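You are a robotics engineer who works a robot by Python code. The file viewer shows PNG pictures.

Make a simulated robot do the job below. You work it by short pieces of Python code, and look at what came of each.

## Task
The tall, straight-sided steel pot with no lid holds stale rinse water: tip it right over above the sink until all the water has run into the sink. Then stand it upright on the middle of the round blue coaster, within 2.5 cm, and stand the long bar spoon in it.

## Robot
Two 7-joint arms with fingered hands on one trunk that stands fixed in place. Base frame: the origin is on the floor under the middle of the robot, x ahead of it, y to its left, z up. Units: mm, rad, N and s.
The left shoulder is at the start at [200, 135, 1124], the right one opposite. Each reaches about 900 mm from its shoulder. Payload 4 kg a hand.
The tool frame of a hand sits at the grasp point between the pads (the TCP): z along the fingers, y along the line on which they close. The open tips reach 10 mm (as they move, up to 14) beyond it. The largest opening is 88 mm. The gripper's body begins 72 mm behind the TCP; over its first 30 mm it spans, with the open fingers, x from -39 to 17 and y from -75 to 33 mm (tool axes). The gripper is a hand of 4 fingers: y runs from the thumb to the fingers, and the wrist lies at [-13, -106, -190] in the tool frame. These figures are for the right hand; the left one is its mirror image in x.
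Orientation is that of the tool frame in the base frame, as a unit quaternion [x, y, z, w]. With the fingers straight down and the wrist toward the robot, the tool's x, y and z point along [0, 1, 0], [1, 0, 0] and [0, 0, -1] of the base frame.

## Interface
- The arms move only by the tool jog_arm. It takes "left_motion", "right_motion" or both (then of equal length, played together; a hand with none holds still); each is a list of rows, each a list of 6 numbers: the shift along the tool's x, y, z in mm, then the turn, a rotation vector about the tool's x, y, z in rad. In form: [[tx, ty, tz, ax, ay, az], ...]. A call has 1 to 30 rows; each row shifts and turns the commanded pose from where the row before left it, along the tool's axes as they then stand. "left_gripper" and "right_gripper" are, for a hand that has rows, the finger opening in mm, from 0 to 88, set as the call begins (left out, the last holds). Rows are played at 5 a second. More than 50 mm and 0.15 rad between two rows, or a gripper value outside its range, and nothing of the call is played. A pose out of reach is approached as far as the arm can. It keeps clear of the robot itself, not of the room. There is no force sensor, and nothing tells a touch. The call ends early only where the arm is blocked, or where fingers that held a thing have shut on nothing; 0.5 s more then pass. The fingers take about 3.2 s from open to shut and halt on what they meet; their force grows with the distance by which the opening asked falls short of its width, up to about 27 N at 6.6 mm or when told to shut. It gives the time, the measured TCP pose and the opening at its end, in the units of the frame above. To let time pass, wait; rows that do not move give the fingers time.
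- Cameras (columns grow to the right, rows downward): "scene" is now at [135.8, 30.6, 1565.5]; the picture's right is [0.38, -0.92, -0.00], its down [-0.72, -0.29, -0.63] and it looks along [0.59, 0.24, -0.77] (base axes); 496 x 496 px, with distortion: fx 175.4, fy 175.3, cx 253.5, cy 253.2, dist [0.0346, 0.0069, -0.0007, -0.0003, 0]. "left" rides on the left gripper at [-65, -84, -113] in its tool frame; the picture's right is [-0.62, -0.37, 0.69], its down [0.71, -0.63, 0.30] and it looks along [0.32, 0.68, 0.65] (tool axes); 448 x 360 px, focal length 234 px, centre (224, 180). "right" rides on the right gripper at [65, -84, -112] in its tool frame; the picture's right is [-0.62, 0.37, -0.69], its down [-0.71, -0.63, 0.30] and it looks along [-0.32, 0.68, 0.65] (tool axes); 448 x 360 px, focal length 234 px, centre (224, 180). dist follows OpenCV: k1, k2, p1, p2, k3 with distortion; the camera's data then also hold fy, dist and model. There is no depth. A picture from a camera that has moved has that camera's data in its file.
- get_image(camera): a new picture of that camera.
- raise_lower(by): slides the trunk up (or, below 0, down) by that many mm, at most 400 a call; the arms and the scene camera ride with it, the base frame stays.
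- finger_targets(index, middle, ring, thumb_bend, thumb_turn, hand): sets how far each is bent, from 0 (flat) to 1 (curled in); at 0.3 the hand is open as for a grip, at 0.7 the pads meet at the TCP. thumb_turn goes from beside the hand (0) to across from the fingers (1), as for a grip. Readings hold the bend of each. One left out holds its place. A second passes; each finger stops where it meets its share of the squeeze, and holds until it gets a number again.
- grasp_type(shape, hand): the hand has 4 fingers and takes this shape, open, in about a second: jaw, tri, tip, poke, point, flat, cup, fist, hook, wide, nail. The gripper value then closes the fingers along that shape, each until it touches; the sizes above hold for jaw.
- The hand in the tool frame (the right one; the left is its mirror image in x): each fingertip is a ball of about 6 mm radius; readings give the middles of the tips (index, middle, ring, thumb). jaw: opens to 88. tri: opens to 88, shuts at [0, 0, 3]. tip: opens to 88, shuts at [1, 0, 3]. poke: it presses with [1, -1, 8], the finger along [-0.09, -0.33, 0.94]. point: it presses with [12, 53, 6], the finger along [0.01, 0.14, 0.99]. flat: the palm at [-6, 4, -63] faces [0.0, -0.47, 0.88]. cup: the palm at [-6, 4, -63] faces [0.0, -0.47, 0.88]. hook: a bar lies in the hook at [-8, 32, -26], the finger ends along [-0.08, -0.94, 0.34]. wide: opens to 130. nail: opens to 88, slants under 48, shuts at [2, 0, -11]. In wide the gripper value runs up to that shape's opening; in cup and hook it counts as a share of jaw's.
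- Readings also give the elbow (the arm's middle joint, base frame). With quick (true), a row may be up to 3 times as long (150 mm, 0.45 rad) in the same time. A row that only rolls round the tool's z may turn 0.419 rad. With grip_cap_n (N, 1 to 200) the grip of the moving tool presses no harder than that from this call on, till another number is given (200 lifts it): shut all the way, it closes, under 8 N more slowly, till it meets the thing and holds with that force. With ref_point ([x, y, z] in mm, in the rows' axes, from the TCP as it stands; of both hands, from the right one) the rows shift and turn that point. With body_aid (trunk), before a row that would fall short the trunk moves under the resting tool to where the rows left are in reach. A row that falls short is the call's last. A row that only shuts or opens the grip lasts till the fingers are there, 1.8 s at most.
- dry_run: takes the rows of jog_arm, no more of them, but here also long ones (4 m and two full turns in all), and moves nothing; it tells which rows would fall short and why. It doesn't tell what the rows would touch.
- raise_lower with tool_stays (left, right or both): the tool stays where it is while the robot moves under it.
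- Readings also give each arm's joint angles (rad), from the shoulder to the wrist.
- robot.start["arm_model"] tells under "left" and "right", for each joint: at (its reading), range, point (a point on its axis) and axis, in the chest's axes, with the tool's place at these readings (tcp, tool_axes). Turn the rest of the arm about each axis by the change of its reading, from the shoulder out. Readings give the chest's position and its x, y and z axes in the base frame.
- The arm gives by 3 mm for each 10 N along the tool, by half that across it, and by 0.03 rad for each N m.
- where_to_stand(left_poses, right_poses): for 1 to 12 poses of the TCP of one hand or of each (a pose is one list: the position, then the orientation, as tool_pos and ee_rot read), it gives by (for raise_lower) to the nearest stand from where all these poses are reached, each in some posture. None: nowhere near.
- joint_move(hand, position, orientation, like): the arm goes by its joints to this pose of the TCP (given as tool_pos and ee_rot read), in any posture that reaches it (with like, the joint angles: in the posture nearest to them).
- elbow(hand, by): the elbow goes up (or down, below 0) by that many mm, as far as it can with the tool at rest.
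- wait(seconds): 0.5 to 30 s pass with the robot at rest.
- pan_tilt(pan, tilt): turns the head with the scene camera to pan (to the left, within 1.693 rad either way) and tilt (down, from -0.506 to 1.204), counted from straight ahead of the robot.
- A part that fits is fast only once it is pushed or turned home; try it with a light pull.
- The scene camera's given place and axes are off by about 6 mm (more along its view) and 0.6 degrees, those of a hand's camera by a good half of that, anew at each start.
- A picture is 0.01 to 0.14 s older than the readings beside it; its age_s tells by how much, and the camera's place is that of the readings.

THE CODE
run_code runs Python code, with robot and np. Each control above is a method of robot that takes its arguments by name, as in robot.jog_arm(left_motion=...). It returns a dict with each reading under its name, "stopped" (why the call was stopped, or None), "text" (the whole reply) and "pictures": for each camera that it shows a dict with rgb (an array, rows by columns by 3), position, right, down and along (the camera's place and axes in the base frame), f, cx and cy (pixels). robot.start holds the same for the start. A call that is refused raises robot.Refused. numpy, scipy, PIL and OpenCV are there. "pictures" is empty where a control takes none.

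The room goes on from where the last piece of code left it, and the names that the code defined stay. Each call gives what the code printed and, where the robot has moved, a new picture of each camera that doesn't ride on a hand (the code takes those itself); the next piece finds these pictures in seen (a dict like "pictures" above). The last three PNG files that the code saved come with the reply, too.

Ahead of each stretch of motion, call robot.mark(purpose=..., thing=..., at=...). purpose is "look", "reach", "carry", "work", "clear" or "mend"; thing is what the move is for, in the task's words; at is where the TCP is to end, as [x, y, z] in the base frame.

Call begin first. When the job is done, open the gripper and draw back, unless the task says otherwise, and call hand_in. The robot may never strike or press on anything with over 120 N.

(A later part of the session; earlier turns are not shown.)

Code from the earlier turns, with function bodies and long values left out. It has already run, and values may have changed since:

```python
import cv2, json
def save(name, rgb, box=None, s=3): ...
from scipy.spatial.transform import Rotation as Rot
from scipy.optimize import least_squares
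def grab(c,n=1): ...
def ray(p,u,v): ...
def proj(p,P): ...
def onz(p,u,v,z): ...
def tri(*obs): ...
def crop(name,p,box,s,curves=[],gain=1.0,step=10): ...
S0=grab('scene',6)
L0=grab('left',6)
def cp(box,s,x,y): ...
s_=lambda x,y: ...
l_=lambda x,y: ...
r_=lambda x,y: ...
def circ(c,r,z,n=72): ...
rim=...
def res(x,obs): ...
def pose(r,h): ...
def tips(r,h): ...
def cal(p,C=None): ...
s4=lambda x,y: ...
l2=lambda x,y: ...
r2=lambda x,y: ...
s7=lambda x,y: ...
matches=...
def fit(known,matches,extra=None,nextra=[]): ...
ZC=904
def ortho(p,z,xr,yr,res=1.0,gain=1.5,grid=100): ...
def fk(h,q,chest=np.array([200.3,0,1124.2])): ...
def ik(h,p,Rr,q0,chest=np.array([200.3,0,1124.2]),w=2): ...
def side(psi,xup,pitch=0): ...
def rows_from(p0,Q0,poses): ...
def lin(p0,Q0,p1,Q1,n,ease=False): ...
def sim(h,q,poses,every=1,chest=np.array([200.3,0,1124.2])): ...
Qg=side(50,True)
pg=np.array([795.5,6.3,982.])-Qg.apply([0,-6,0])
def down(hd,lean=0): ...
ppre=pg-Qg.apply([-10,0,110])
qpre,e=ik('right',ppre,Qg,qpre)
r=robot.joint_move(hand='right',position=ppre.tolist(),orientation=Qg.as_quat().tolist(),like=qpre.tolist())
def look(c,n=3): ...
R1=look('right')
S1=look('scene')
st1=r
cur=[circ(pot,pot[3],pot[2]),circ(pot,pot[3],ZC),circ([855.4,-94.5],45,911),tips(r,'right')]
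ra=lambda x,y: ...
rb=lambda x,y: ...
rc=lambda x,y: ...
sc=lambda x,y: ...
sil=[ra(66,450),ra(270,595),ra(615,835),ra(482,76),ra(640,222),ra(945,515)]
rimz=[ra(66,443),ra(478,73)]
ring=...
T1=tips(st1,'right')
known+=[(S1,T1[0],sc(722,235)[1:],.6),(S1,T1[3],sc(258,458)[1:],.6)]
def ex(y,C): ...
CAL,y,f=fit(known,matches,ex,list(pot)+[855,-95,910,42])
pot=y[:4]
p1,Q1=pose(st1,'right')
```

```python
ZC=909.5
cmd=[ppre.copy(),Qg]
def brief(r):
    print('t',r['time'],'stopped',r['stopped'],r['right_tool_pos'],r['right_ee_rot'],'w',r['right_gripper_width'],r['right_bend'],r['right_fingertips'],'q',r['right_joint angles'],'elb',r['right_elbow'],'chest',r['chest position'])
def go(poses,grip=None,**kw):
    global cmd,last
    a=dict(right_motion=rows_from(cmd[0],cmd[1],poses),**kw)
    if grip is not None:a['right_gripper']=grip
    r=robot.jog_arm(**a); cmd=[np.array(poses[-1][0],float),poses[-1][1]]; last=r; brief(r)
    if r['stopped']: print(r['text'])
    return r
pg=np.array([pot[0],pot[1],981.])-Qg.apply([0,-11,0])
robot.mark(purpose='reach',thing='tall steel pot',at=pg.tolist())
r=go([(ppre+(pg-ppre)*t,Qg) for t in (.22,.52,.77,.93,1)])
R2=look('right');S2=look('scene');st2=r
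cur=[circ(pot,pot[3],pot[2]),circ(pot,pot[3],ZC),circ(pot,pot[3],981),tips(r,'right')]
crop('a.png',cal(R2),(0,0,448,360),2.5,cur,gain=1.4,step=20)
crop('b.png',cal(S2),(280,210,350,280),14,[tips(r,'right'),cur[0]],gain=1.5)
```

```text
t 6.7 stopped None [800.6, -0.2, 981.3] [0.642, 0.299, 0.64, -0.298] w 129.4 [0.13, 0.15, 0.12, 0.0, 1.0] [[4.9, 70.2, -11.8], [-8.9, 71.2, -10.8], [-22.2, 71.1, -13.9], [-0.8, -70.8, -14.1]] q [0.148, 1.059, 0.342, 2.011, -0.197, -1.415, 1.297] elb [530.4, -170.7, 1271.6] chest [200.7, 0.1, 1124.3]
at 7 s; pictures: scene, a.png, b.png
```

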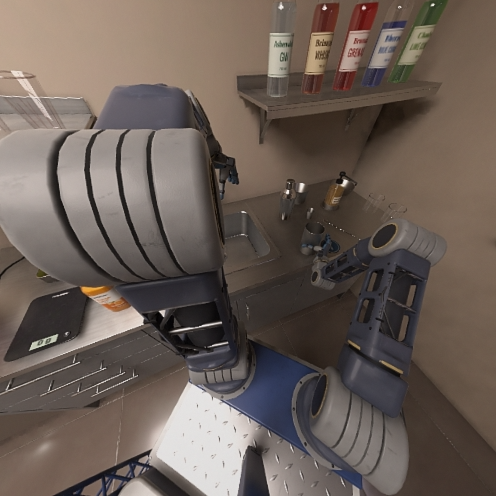

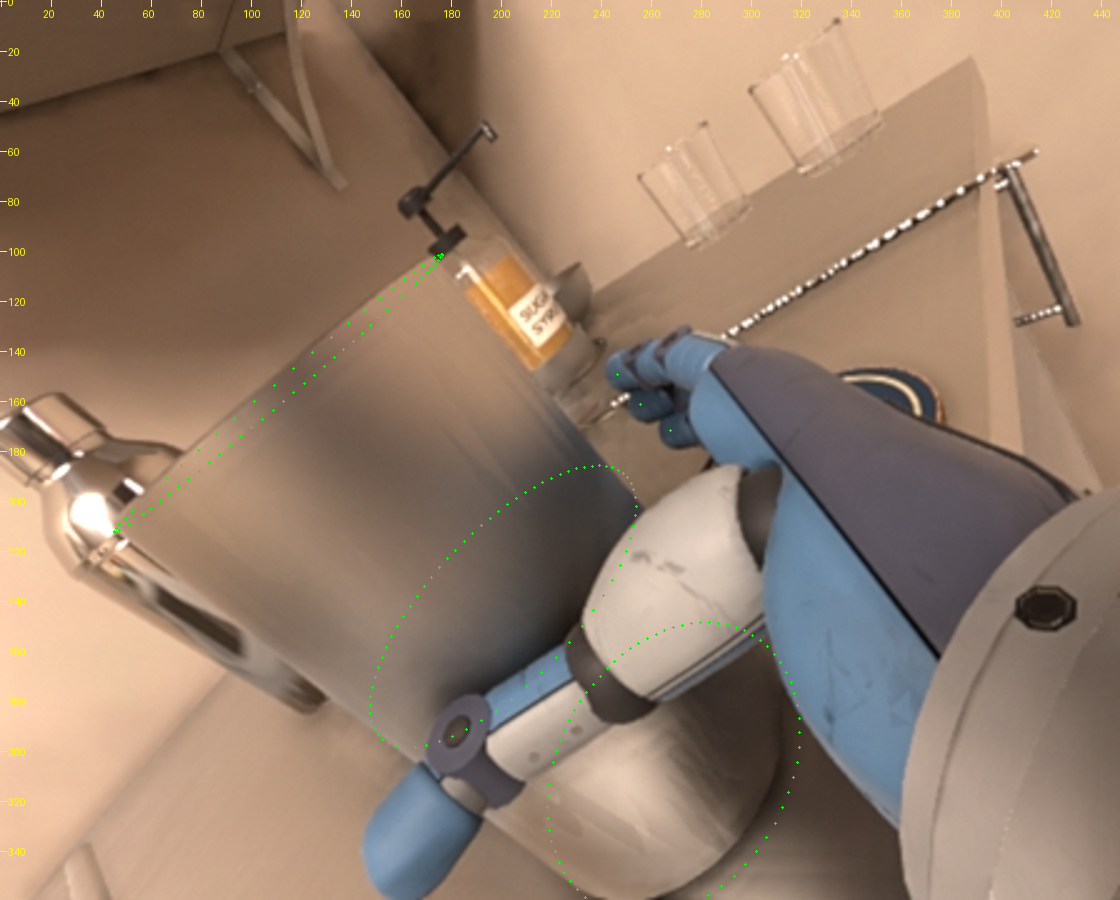

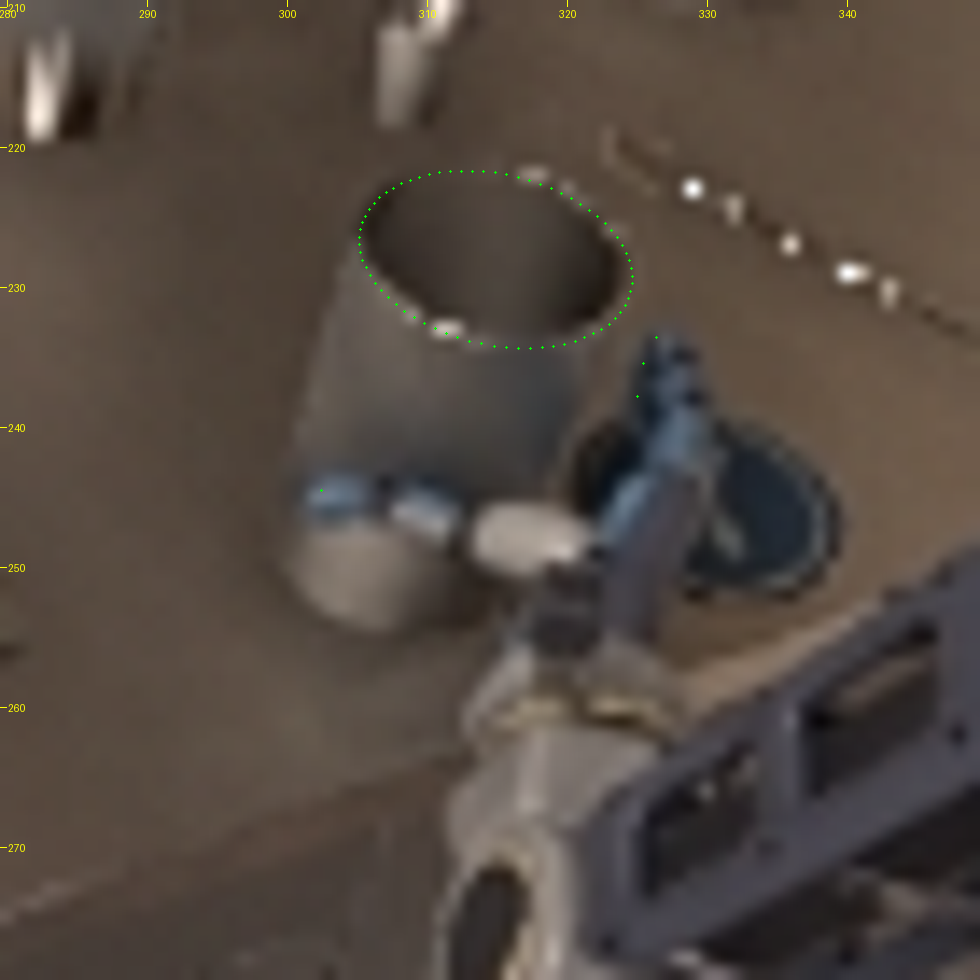

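```python
r=go([(pg,Qg)],grip=0)
R3=look('right');S3=look('scene');st3=r
cur=[circ(pot,pot[3],pot[2]),circ(pot,pot[3],ZC),circ(pot,pot[3],981),tips(r,'right')]
crop('a.png',cal(R3),(0,0,448,360),2.5,cur,gain=1.4,step=20)
crop('b.png',cal(S3),(280,210,350,280),14,[tips(r,'right'),cur[0]],gain=1.5)
```

```text
t 10.0 stopped None [800.7, -0.4, 981.3] [0.639, 0.301, 0.643, -0.297] w 73.2 [0.46, 0.46, 0.46, 0.23, 0.97] [[4.8, 33.4, 4.5], [-8.6, 33.0, 3.0], [-22.4, 31.9, -0.2], [1.5, -56.9, -1.5]] q [0.148, 1.059, 0.34, 2.009, -0.197, -1.419, 1.295] elb [530.9, -172.4, 1271.1] chest [200.8, -0.0, 1124.4]
at 10 s; pictures: scene, a.png, b.png
```

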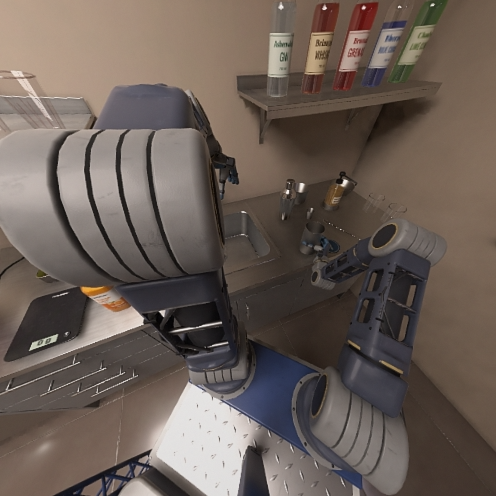

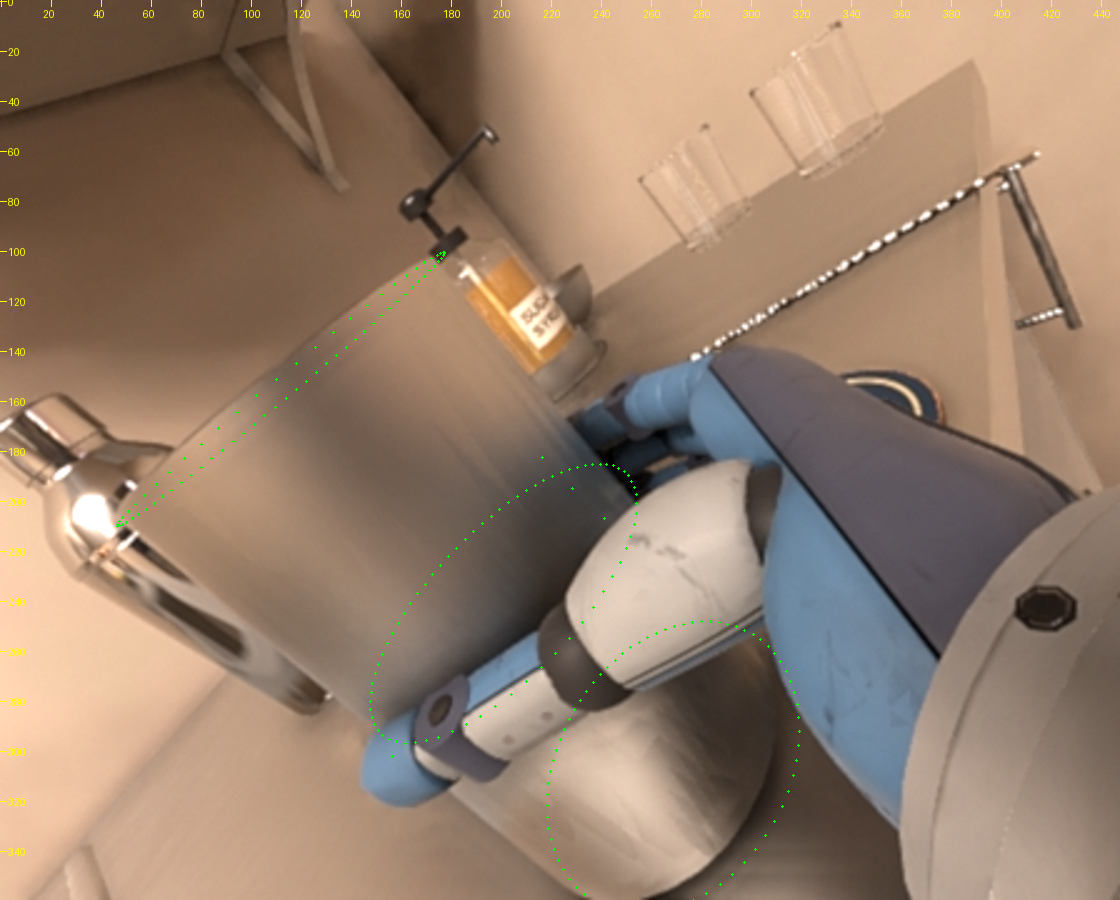

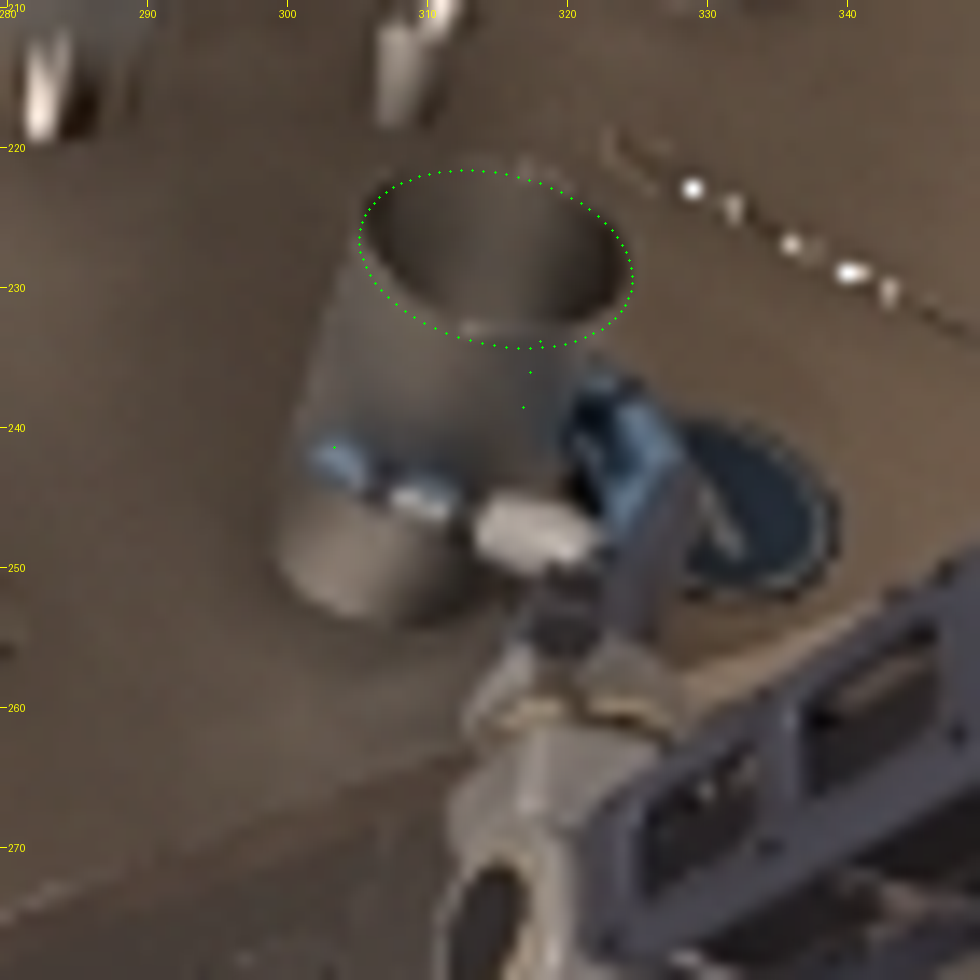

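```python
Qp=side(55,True); pp=np.array([700,318,1072.])
robot.mark(purpose='carry',thing='tall steel pot',at=pp.tolist())
r=go([(pg+[0,0,dz],Qg) for dz in (4,12,22,30)])
R4=look('right');S4=look('scene');L4=look('left');st4=r
im=np.concatenate([R3['rgb'],R4['rgb']],1); save('a.png',np.clip(im*1.4,0,255).astype(np.uint8),None,1.8)
bl=R4['rgb'].copy(); bl[...,0]=cv2.cvtColor(R3['rgb'],cv2.COLOR_RGB2GRAY); bl[...,1]=bl[...,2]=cv2.cvtColor(R4['rgb'],cv2.COLOR_RGB2GRAY)
save('b.png',np.clip(bl*1.5,0,255).astype(np.uint8),None,2.2)
crop('c.png',cal(L4),(280,0,448,120),6,gain=1.2)
```

```text
t 11.2 stopped None [799.9, -0.4, 1011.4] [0.641, 0.3, 0.64, -0.298] w 72.5 [0.46, 0.46, 0.47, 0.21, 0.98] [[4.5, 31.4, 3.8], [-10.3, 32.2, 3.5], [-22.9, 32.2, 1.0], [0.2, -57.1, -1.6]] q [0.162, 0.977, 0.361, 2.049, -0.176, -1.374, 1.3] elb [516.0, -175.3, 1296.4] chest [202.6, -1.0, 1123.7]
at 11 s; pictures: scene, a.png, b.png, c.png
```

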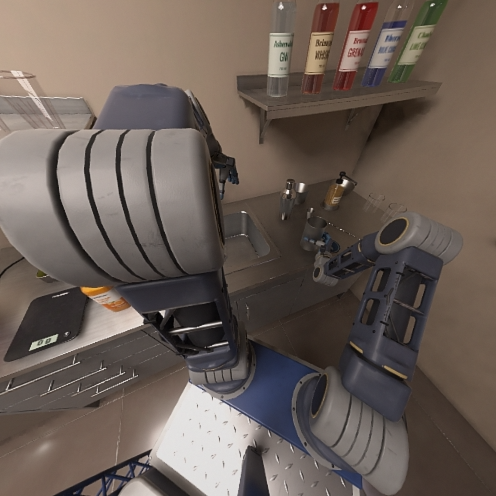

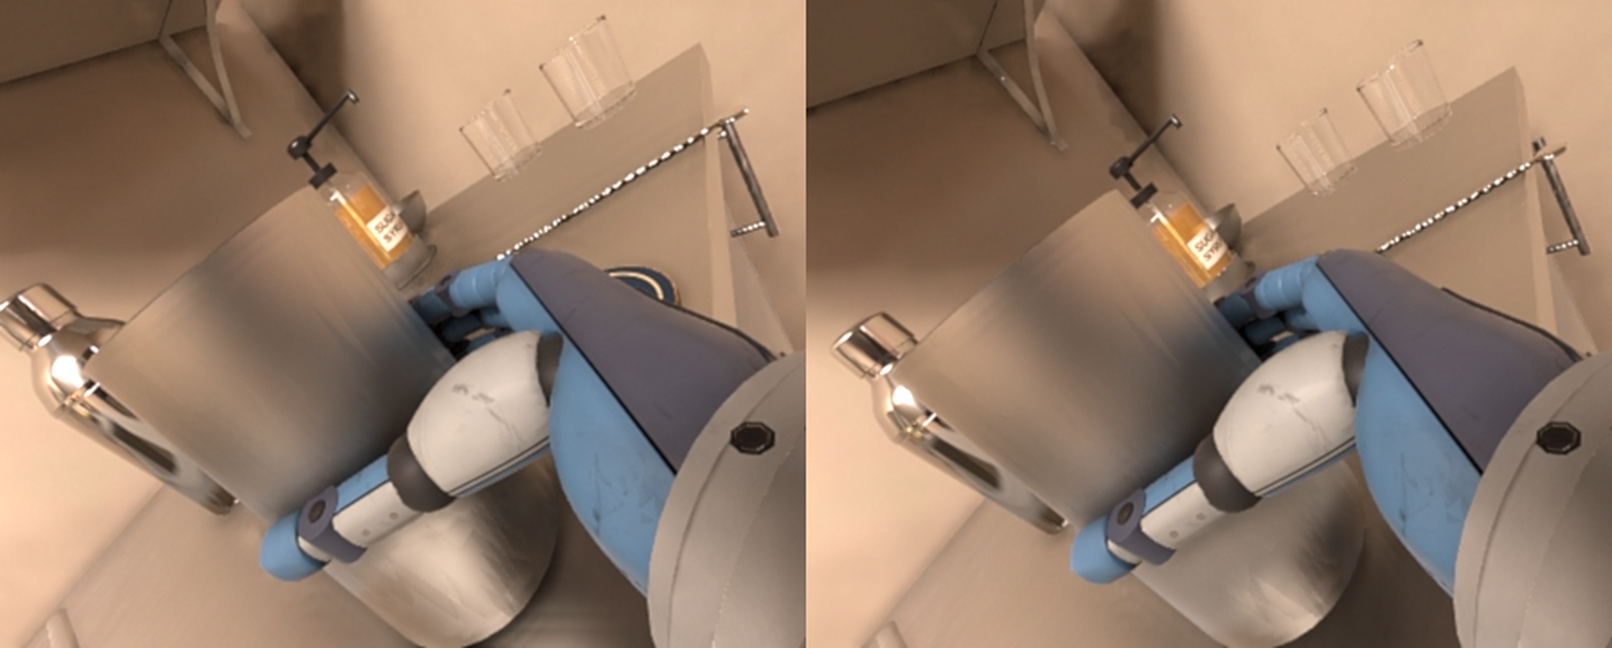

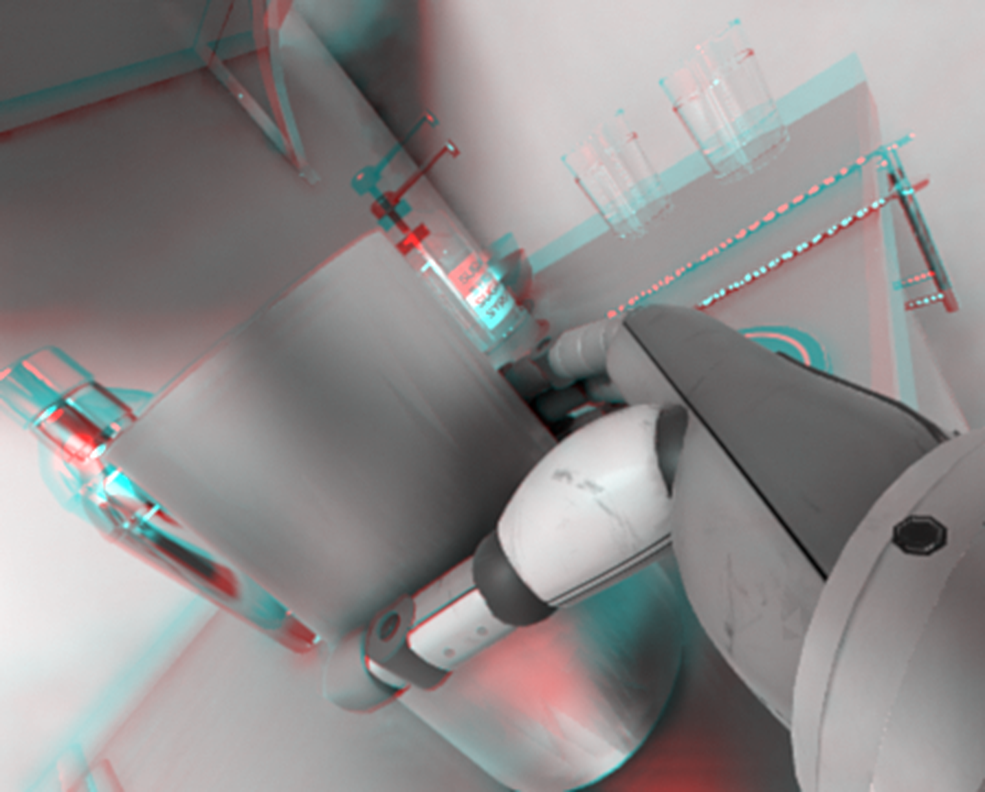

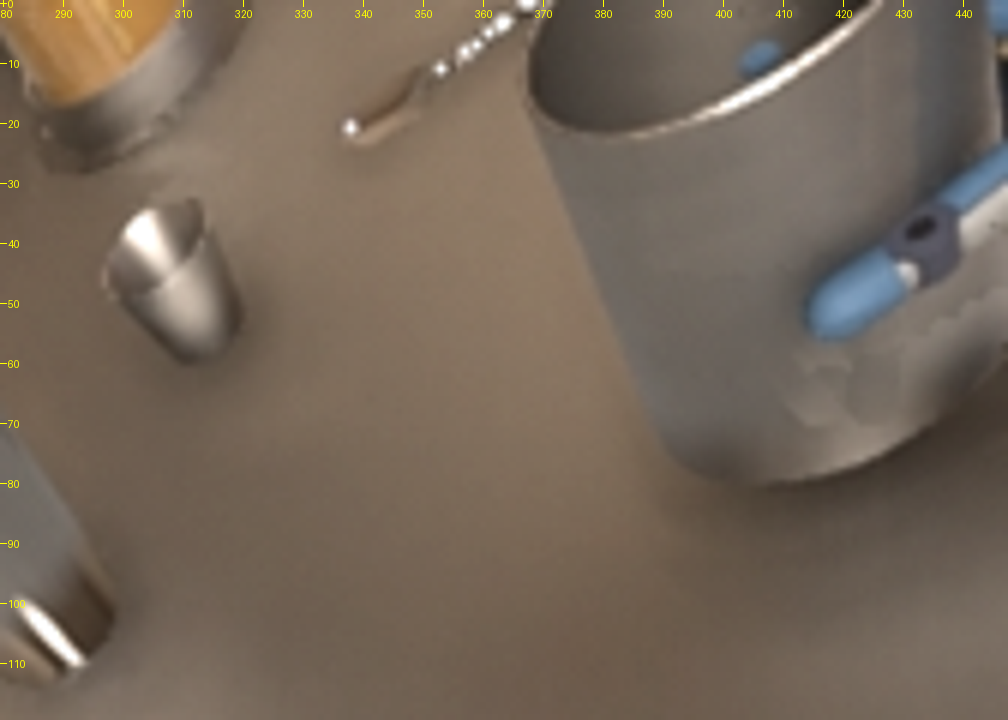

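```python
L=cal(L0)
print([onz(L,*l2(x,y)[1:],ZC).round() for x,y in [(900,401),(640,432),(988,470),(992,800),(590,480),(535,830)]])
pa=cmd[0].copy()
n=14; path=[]
for i in range(1,n+1):
    t=i/n; s=t*t*(3-2*t); sz=1-(1-t)**2
    p=pa+(pp-pa)*s; p[2]=pa[2]+(pp[2]-pa[2])*sz
    path.append((p,side(50+5*s,True)))
ax=Qp.apply([0,.25,.968]); ax/=np.linalg.norm(ax)
pourpose=lambda a:(pp+np.array([-.72,.69,0])*30*np.clip((a-90)/70,0,1)**1,Rot.from_rotvec(-ax*np.radians(a))*Qp)
d=robot.dry_run(right_motion=rows_from(cmd[0],cmd[1],path+[pourpose(a) for a in range(15,166,15)])); print(d['text'])
if 'every row is in reach' in d['text']:
    r=go(path)
    R5=look('right');S5=look('scene');L5=look('left');st5=r
    crop('a.png',cal(R5),(0,0,448,360),2,gain=1.2,step=20)
    crop('b.png',cal(L5),(0,0,448,360),2.2,gain=1.1,step=20)
    crop('c.png',cal(S5),(190,140,370,320),5,gain=1.4)
```

```text
[array([741., 196., 910.]), array([918., 378., 910.]), array([660., 197., 910.]), array([514., 343., 910.]), array([925., 459., 910.]), array([669., 708., 910.])]
every row is in reach
right fingertips at the last pose, as now bent (base frame): [[668.0, 370.0, 1075.0], [670.0, 367.0, 1089.0], [670.0, 363.0, 1102.0], [701.0, 288.0, 1057.0]]
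t 14.4 stopped None [701.1, 318.5, 1072.3] [0.628, 0.326, 0.628, -0.324] w 72.5 [0.46, 0.46, 0.46, 0.22, 0.98] [[6.3, 31.8, 3.9], [-9.6, 31.9, 5.2], [-23.0, 33.0, 1.3], [-1.3, -56.1, -2.7]] q [-0.412, 0.977, 0.625, 1.833, 0.424, -1.405, 0.934] elb [479.7, 11.4, 1300.8] chest [202.5, -0.6, 1123.3]
at 14 s; pictures: scene, a.png, b.png, c.png
```

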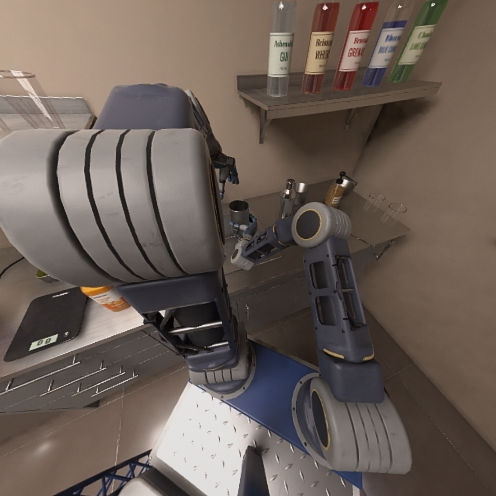

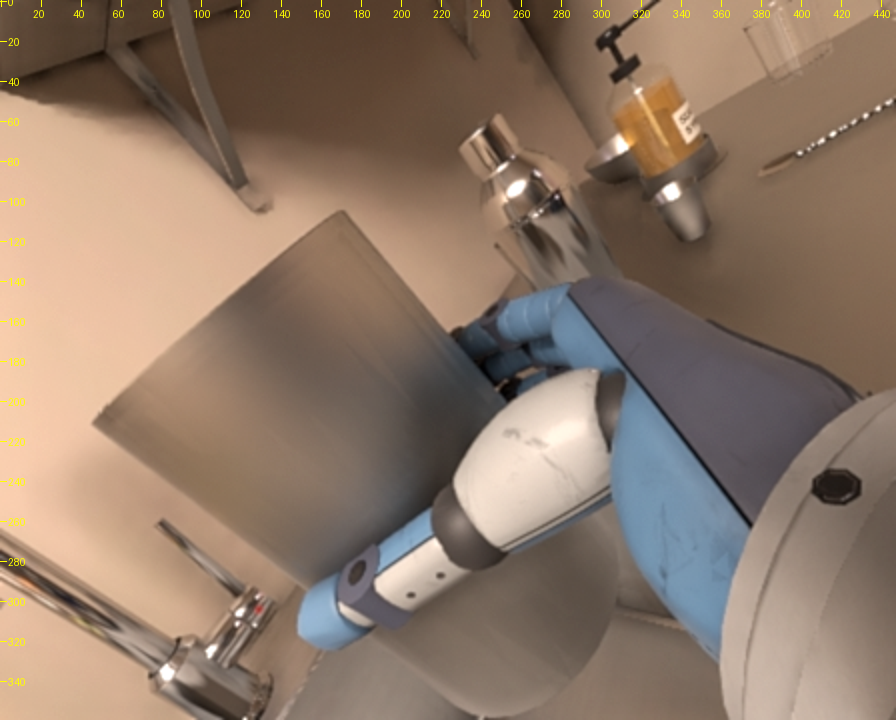

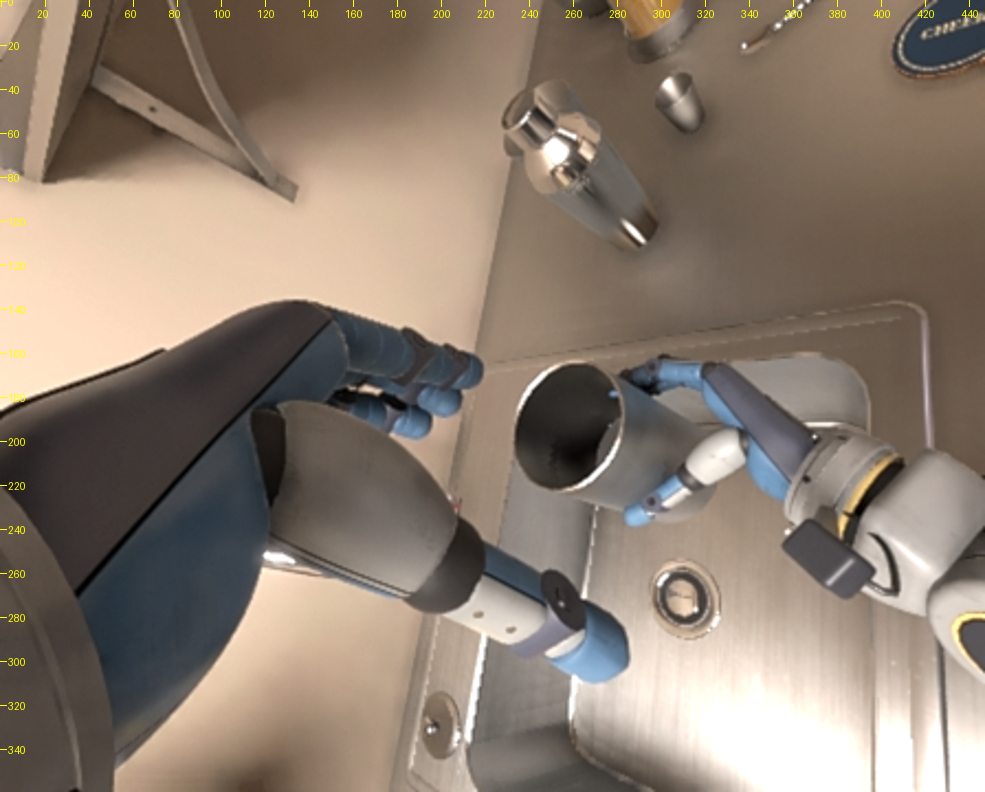

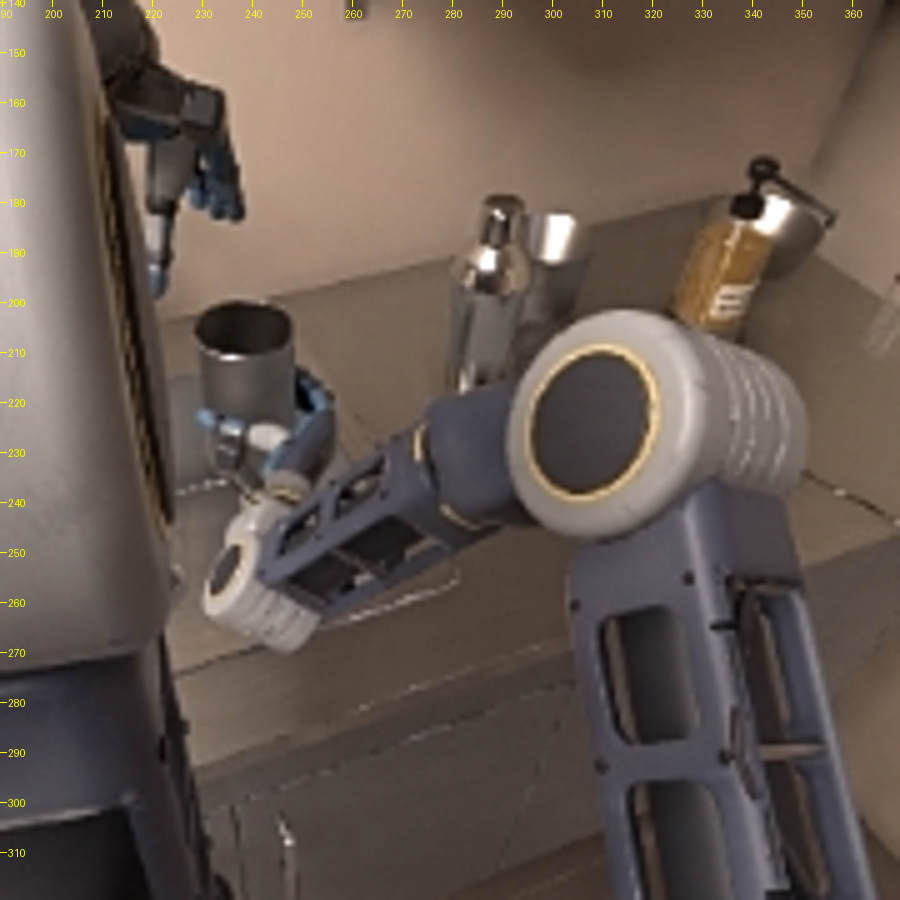

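```python
robot.mark(purpose='work',thing='tall steel pot: pour the rinse water into the sink',at=pourpose(165)[0].tolist())
angs=[3,9,16,24,32,40,47,53,58]+list(np.arange(62,103,3.5))
r=go([pourpose(a) for a in angs]); a_now=angs[-1]; print(a_now)
L6=look('left',1);R6=look('right',1);S6=look('scene',1);st6=r
crop('a.png',cal(R6),(0,0,448,360),2,gain=1.2,step=20)
crop('b.png',cal(L6),(0,0,448,360),2.2,gain=1.1,step=20)
crop('c.png',cal(S6),(190,140,370,320),5,gain=1.4)
print(fk('right',r['right_joint angles'])[2].round())
```

```text
t 19.0 stopped None [697.0, 321.5, 1072.6] [0.277, 0.74, 0.522, 0.32] w 72.1 [0.45, 0.46, 0.49, 0.37, 0.94] [[2.8, 33.1, 3.9], [-9.3, 31.5, 5.2], [-22.2, 29.6, -0.8], [7.2, -56.4, -0.5]] q [-0.773, 0.939, -0.084, 1.833, -0.033, -1.587, -0.117] elb [424.2, 79.8, 1306.1] chest [202.4, -0.6, 1123.3]
100.5
[[ 199. -135.  975.]
 [ 199. -135. 1125.]
 [ 261.  -74. 1189.]
 [ 425.   81. 1308.]
 [ 482.  124. 1226.]
 [ 551.  166. 1024.]
 [ 596.  212. 1051.]]
at 20 s; pictures: scene, a.png, b.png, c.png
```

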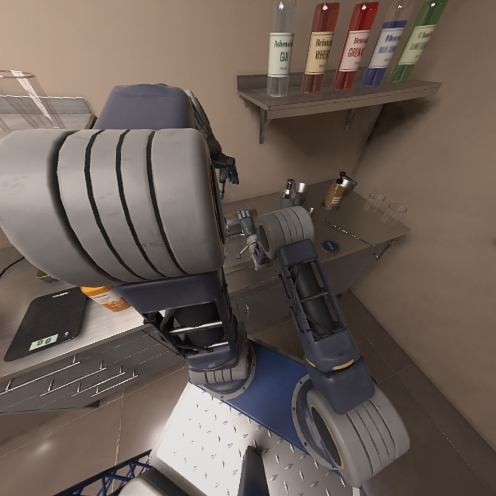

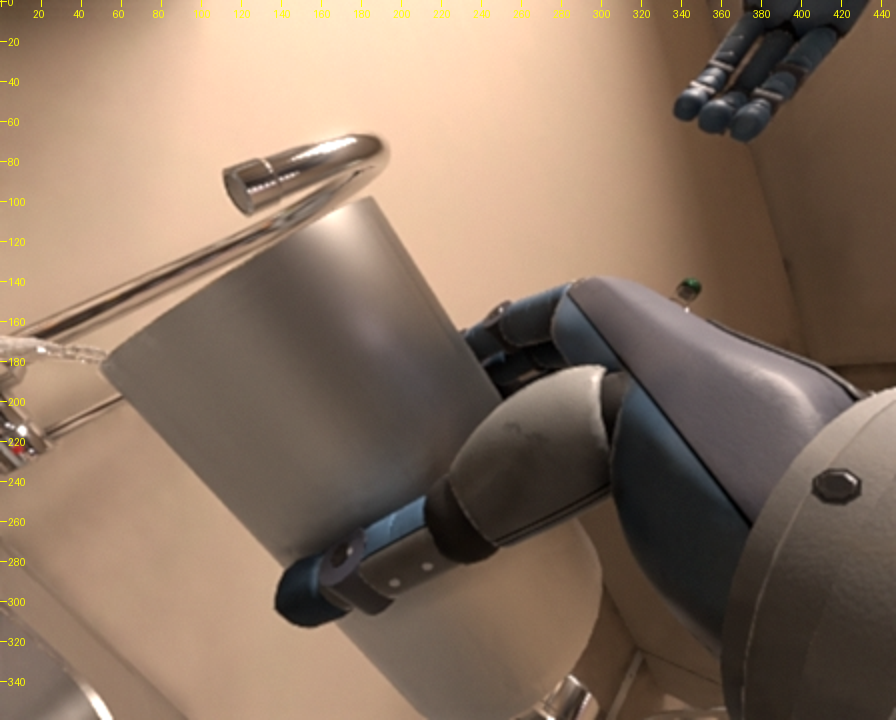

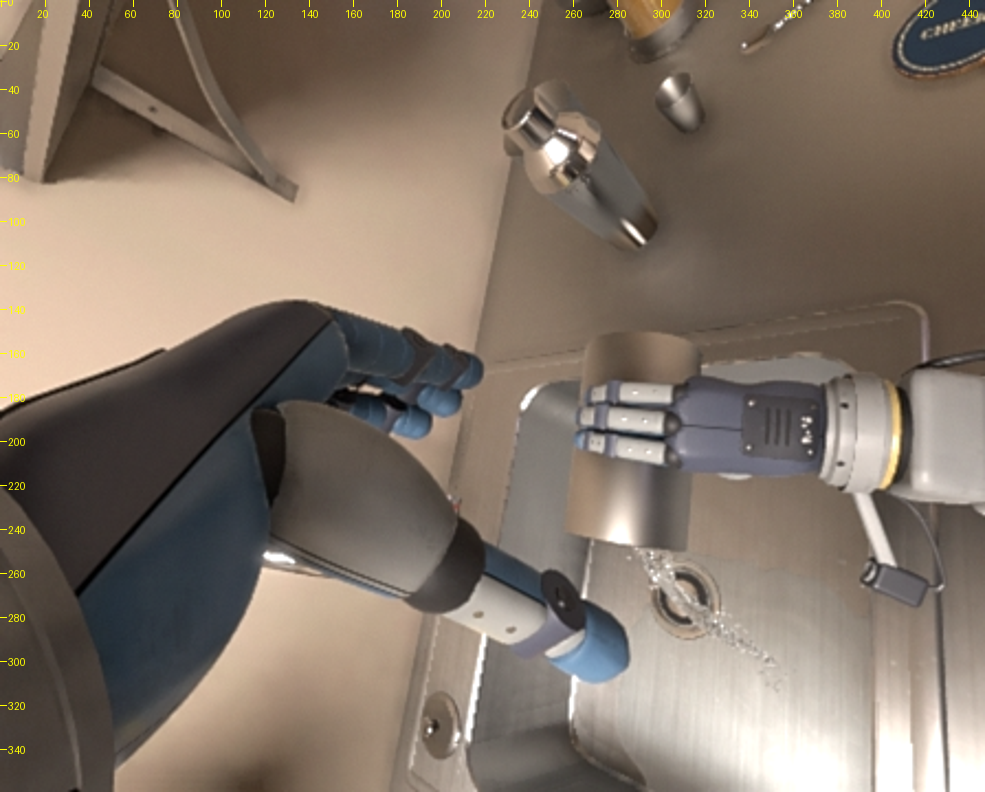

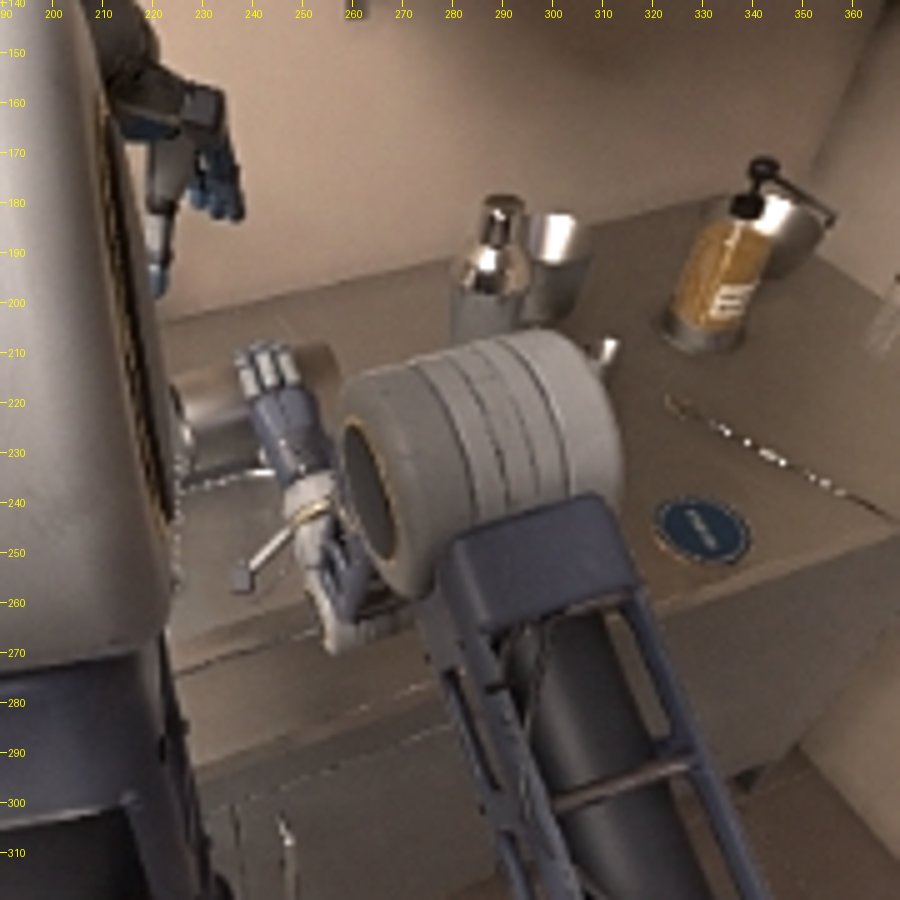

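```python
L7=look('left',1);R7=look('right',1);S7=look('scene',1)
crop('a.png',cal(R7),(0,0,448,360),2.5,gain=1.2,step=20)
crop('b.png',cal(L7),(230,130,448,360),4.5,gain=1.1,step=20)
crop('c.png',cal(R5),(0,0,448,360),2.5,gain=1.2,step=20)
```

```text
at 25 s; pictures: a.png, b.png, c.png
```

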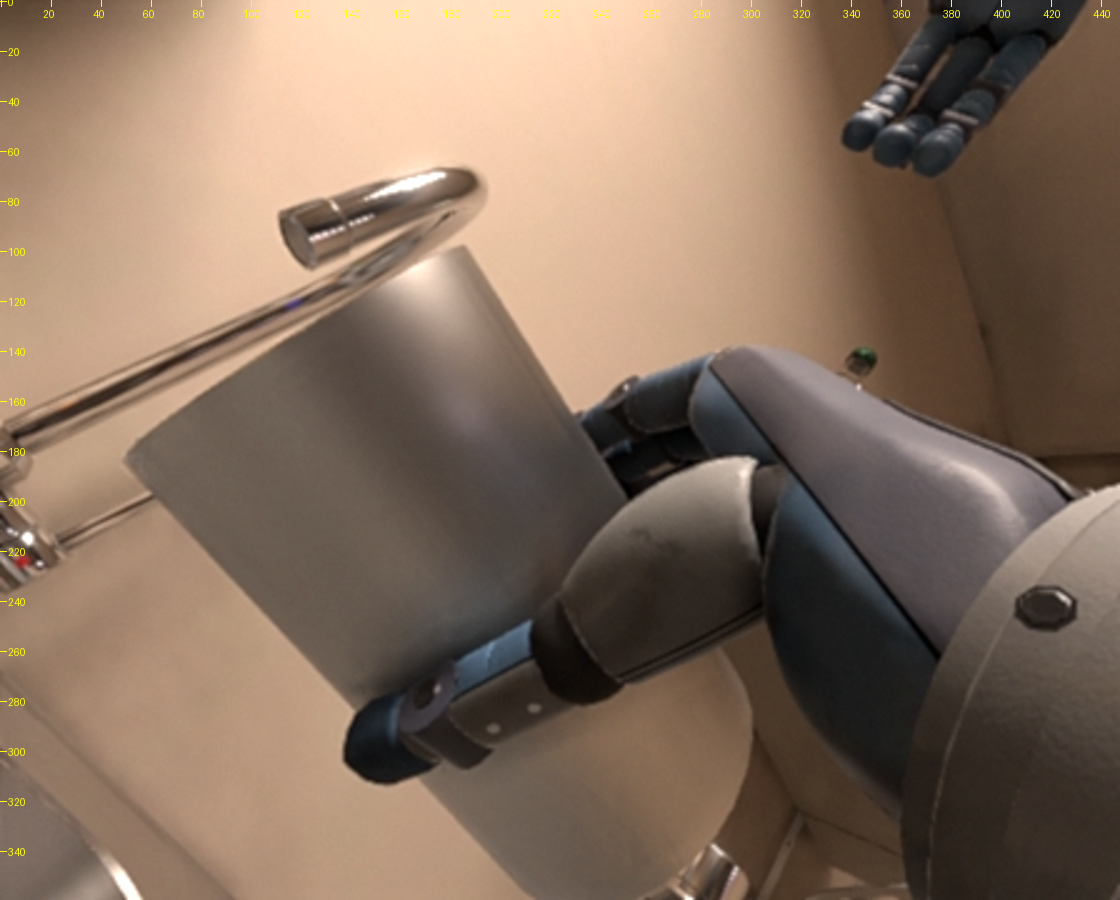

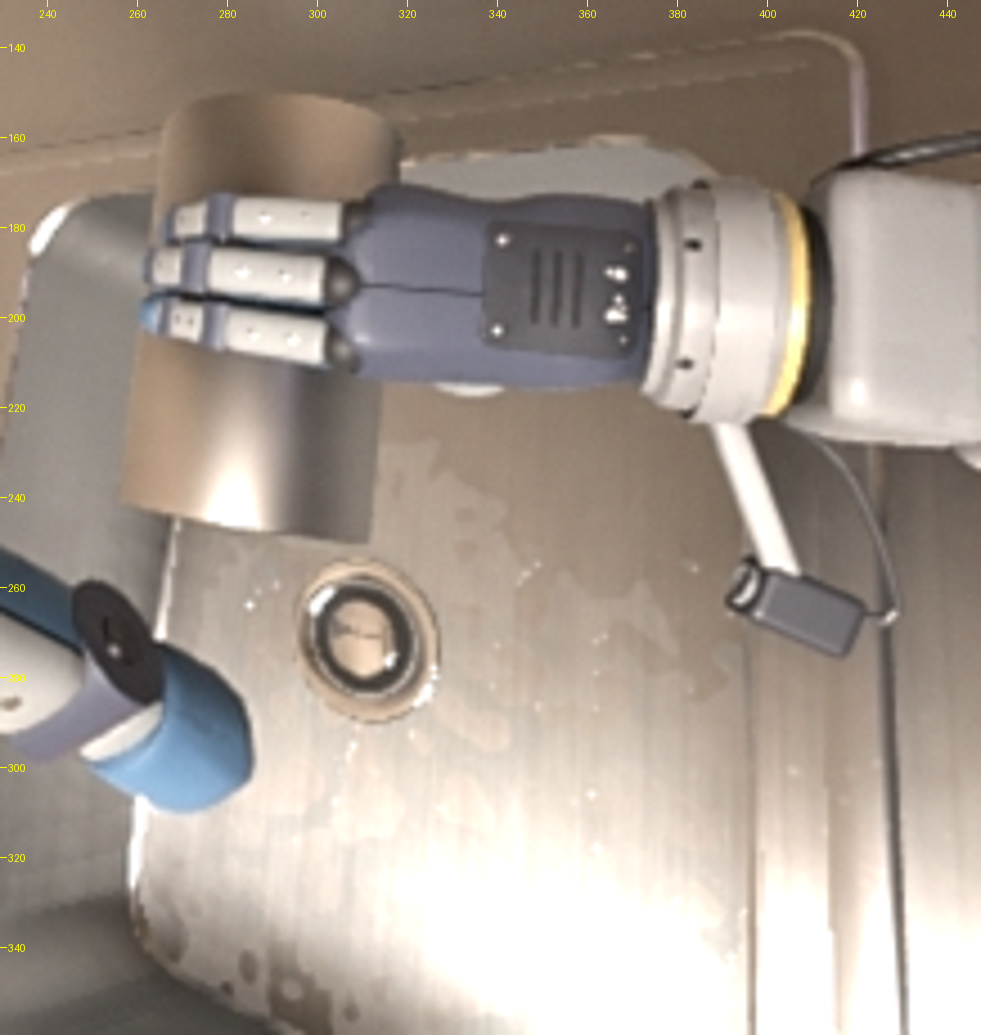

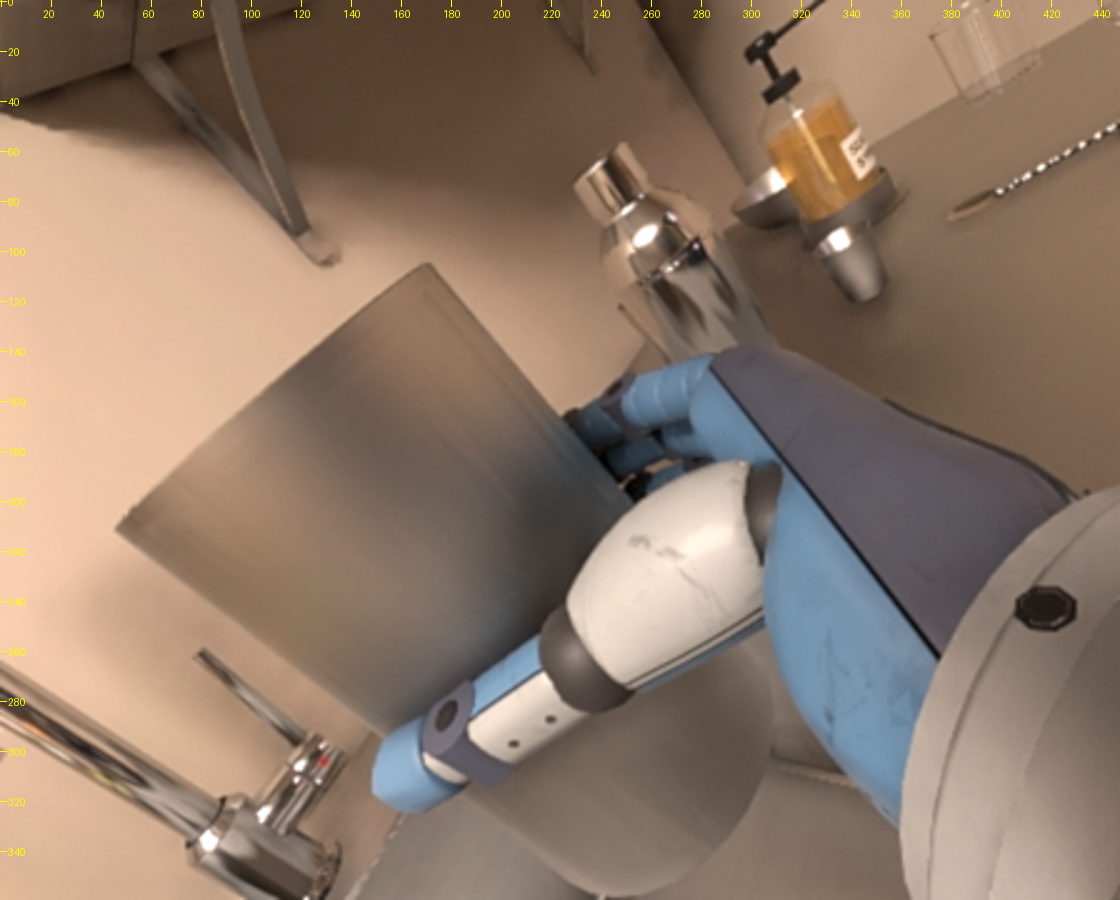

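```python
from scipy.spatial import ConvexHull
def potpts(x,geo,n=90):
    # x: mid-height centre and lean (y,z) in the tool frame
    a=np.array([1,x[3],x[4]]);a/=np.linalg.norm(a); u=np.cross(a,[0,0,1]);u/=np.linalg.norm(u);v=np.cross(a,u)
    t=np.linspace(0,2*np.pi,n,endpoint=False); c=np.outer(np.cos(t),u)+np.outer(np.sin(t),v)
    return np.r_[x[:3]+a*geo[2]/2+geo[0]*c, x[:3]-a*geo[2]/2+geo[1]*c]
def silres(x,geo,r,views):
    p,Q=pose(r,'right'); P=p+Q.apply(potpts(x,geo)); out=[]
    for cam,pts in views:
        eq=ConvexHull(proj(cal(cam),P)).equations
        out+=list((np.array(pts)@eq[:,:2].T+eq[:,2]).max(1))
    return out
f25=lambda l:[cp((0,0),2.5,*q) for q in l]
v5=[(R5,f25([(116,527),(200,592),(300,667),(380,727),(428,263),(480,327),(560,418),(620,490),(270,378),(350,317),(190,450),(480,805),(560,876),(620,897),(700,865),(755,795),(773,720)]))]
v7=[(R7,f25([(124,461),(200,542),(300,648),(350,703),(440,800),(520,885),(465,245),(520,328),(575,412),(625,490),(300,334),(200,395),(400,273),(735,672),(752,730),(735,802)])),
    (L7,[cp((230,130),4.5,*q) for q in [(121,500),(135,380),(157,190),(170,120),(250,92),(350,105),(400,145),(381,400),(370,540),(250,530)]])]
v2=[(R2,f25([(110,522),(200,592),(330,692),(410,755),(440,255),(520,365),(600,460),(270,368),(350,308),(500,822),(570,882),(630,899),(700,875),(760,810),(782,740)]))]
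def allres(z):
    g=z[:3]; return silres(z[3:8],g,st5,v5)+silres(z[8:13],g,st6,v7)+silres(z[13:18],g,st2,v2)+[(g[0]-41.9)*3,z[16]*100,z[17]*100]
f=least_squares(allres,[42,41,137]+[-2,-11,5,0,0]*3); print(f.x[:3],f.x[3:].reshape(3,5),np.abs(f.fun).max(),np.std(f.fun))
geo=f.x[:3]; xin=f.x[8:13]
for a in (100.5,130,150,165,175):
    print(a,np.degrees(np.arccos(pourpose(a)[1].apply(np.array([1,*xin[3:]])/np.linalg.norm([1,*xin[3:]]))[2])))
```

```text
[ 41.626  40.644 137.066] [[ -3.171 -10.247   4.457   0.012   0.015]
 [  1.296 -12.411   4.098   0.116  -0.077]
 [ -0.841 -10.611   1.41    0.007   0.   ]] 1.7214628463570847 0.6596994087655295
100.5 92.99007239849529
130 122.45532673677249
150 142.4157950161969
165 157.35014192928406
175 167.22794994326873
at 25 s; pictures: none, as the robot has not moved
```

```python
angs=[103,108,115,123,131,139,147,154,160,165,168,170]
ps=[pourpose(a) for a in angs]
d=robot.dry_run(right_motion=rows_from(cmd[0],cmd[1],ps)); print(d['text'])
if 'every row is in reach' in d['text']:
    r=go(ps+[ps[-1]]*6)
    L8=look('left',1);R8=look('right',1);S8=look('scene',1);st8=r
    p,Q=pose(r,'right'); cur=[p+Q.apply(potpts(xin,geo))]
    crop('a.png',cal(R8),(0,0,448,360),2.5,cur,gain=1.2,step=20)
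    crop('b.png',cal(L8),(230,130,448,360),4.5,cur,gain=1.1,step=20)
```

```text
every row is in reach
right fingertips at the last pose, as now bent (base frame): [[667.0, 371.0, 1073.0], [670.0, 368.0, 1087.0], [668.0, 363.0, 1100.0], [701.0, 289.0, 1056.0]]
t 33.0 stopped None [679.3, 339.9, 1072.7] [-0.103, 0.715, 0.214, 0.657] w 72.2 [0.45, 0.46, 0.49, 0.37, 0.93] [[2.8, 33.1, 3.9], [-9.5, 32.2, 4.6], [-22.2, 29.6, -0.8], [7.8, -56.2, -1.5]] q [-1.093, 0.89, -0.534, 1.874, -0.309, -1.344, -0.885] elb [355.8, 123.4, 1324.0] chest [202.3, -0.5, 1123.2]
at 33 s; pictures: scene, a.png, b.png
```

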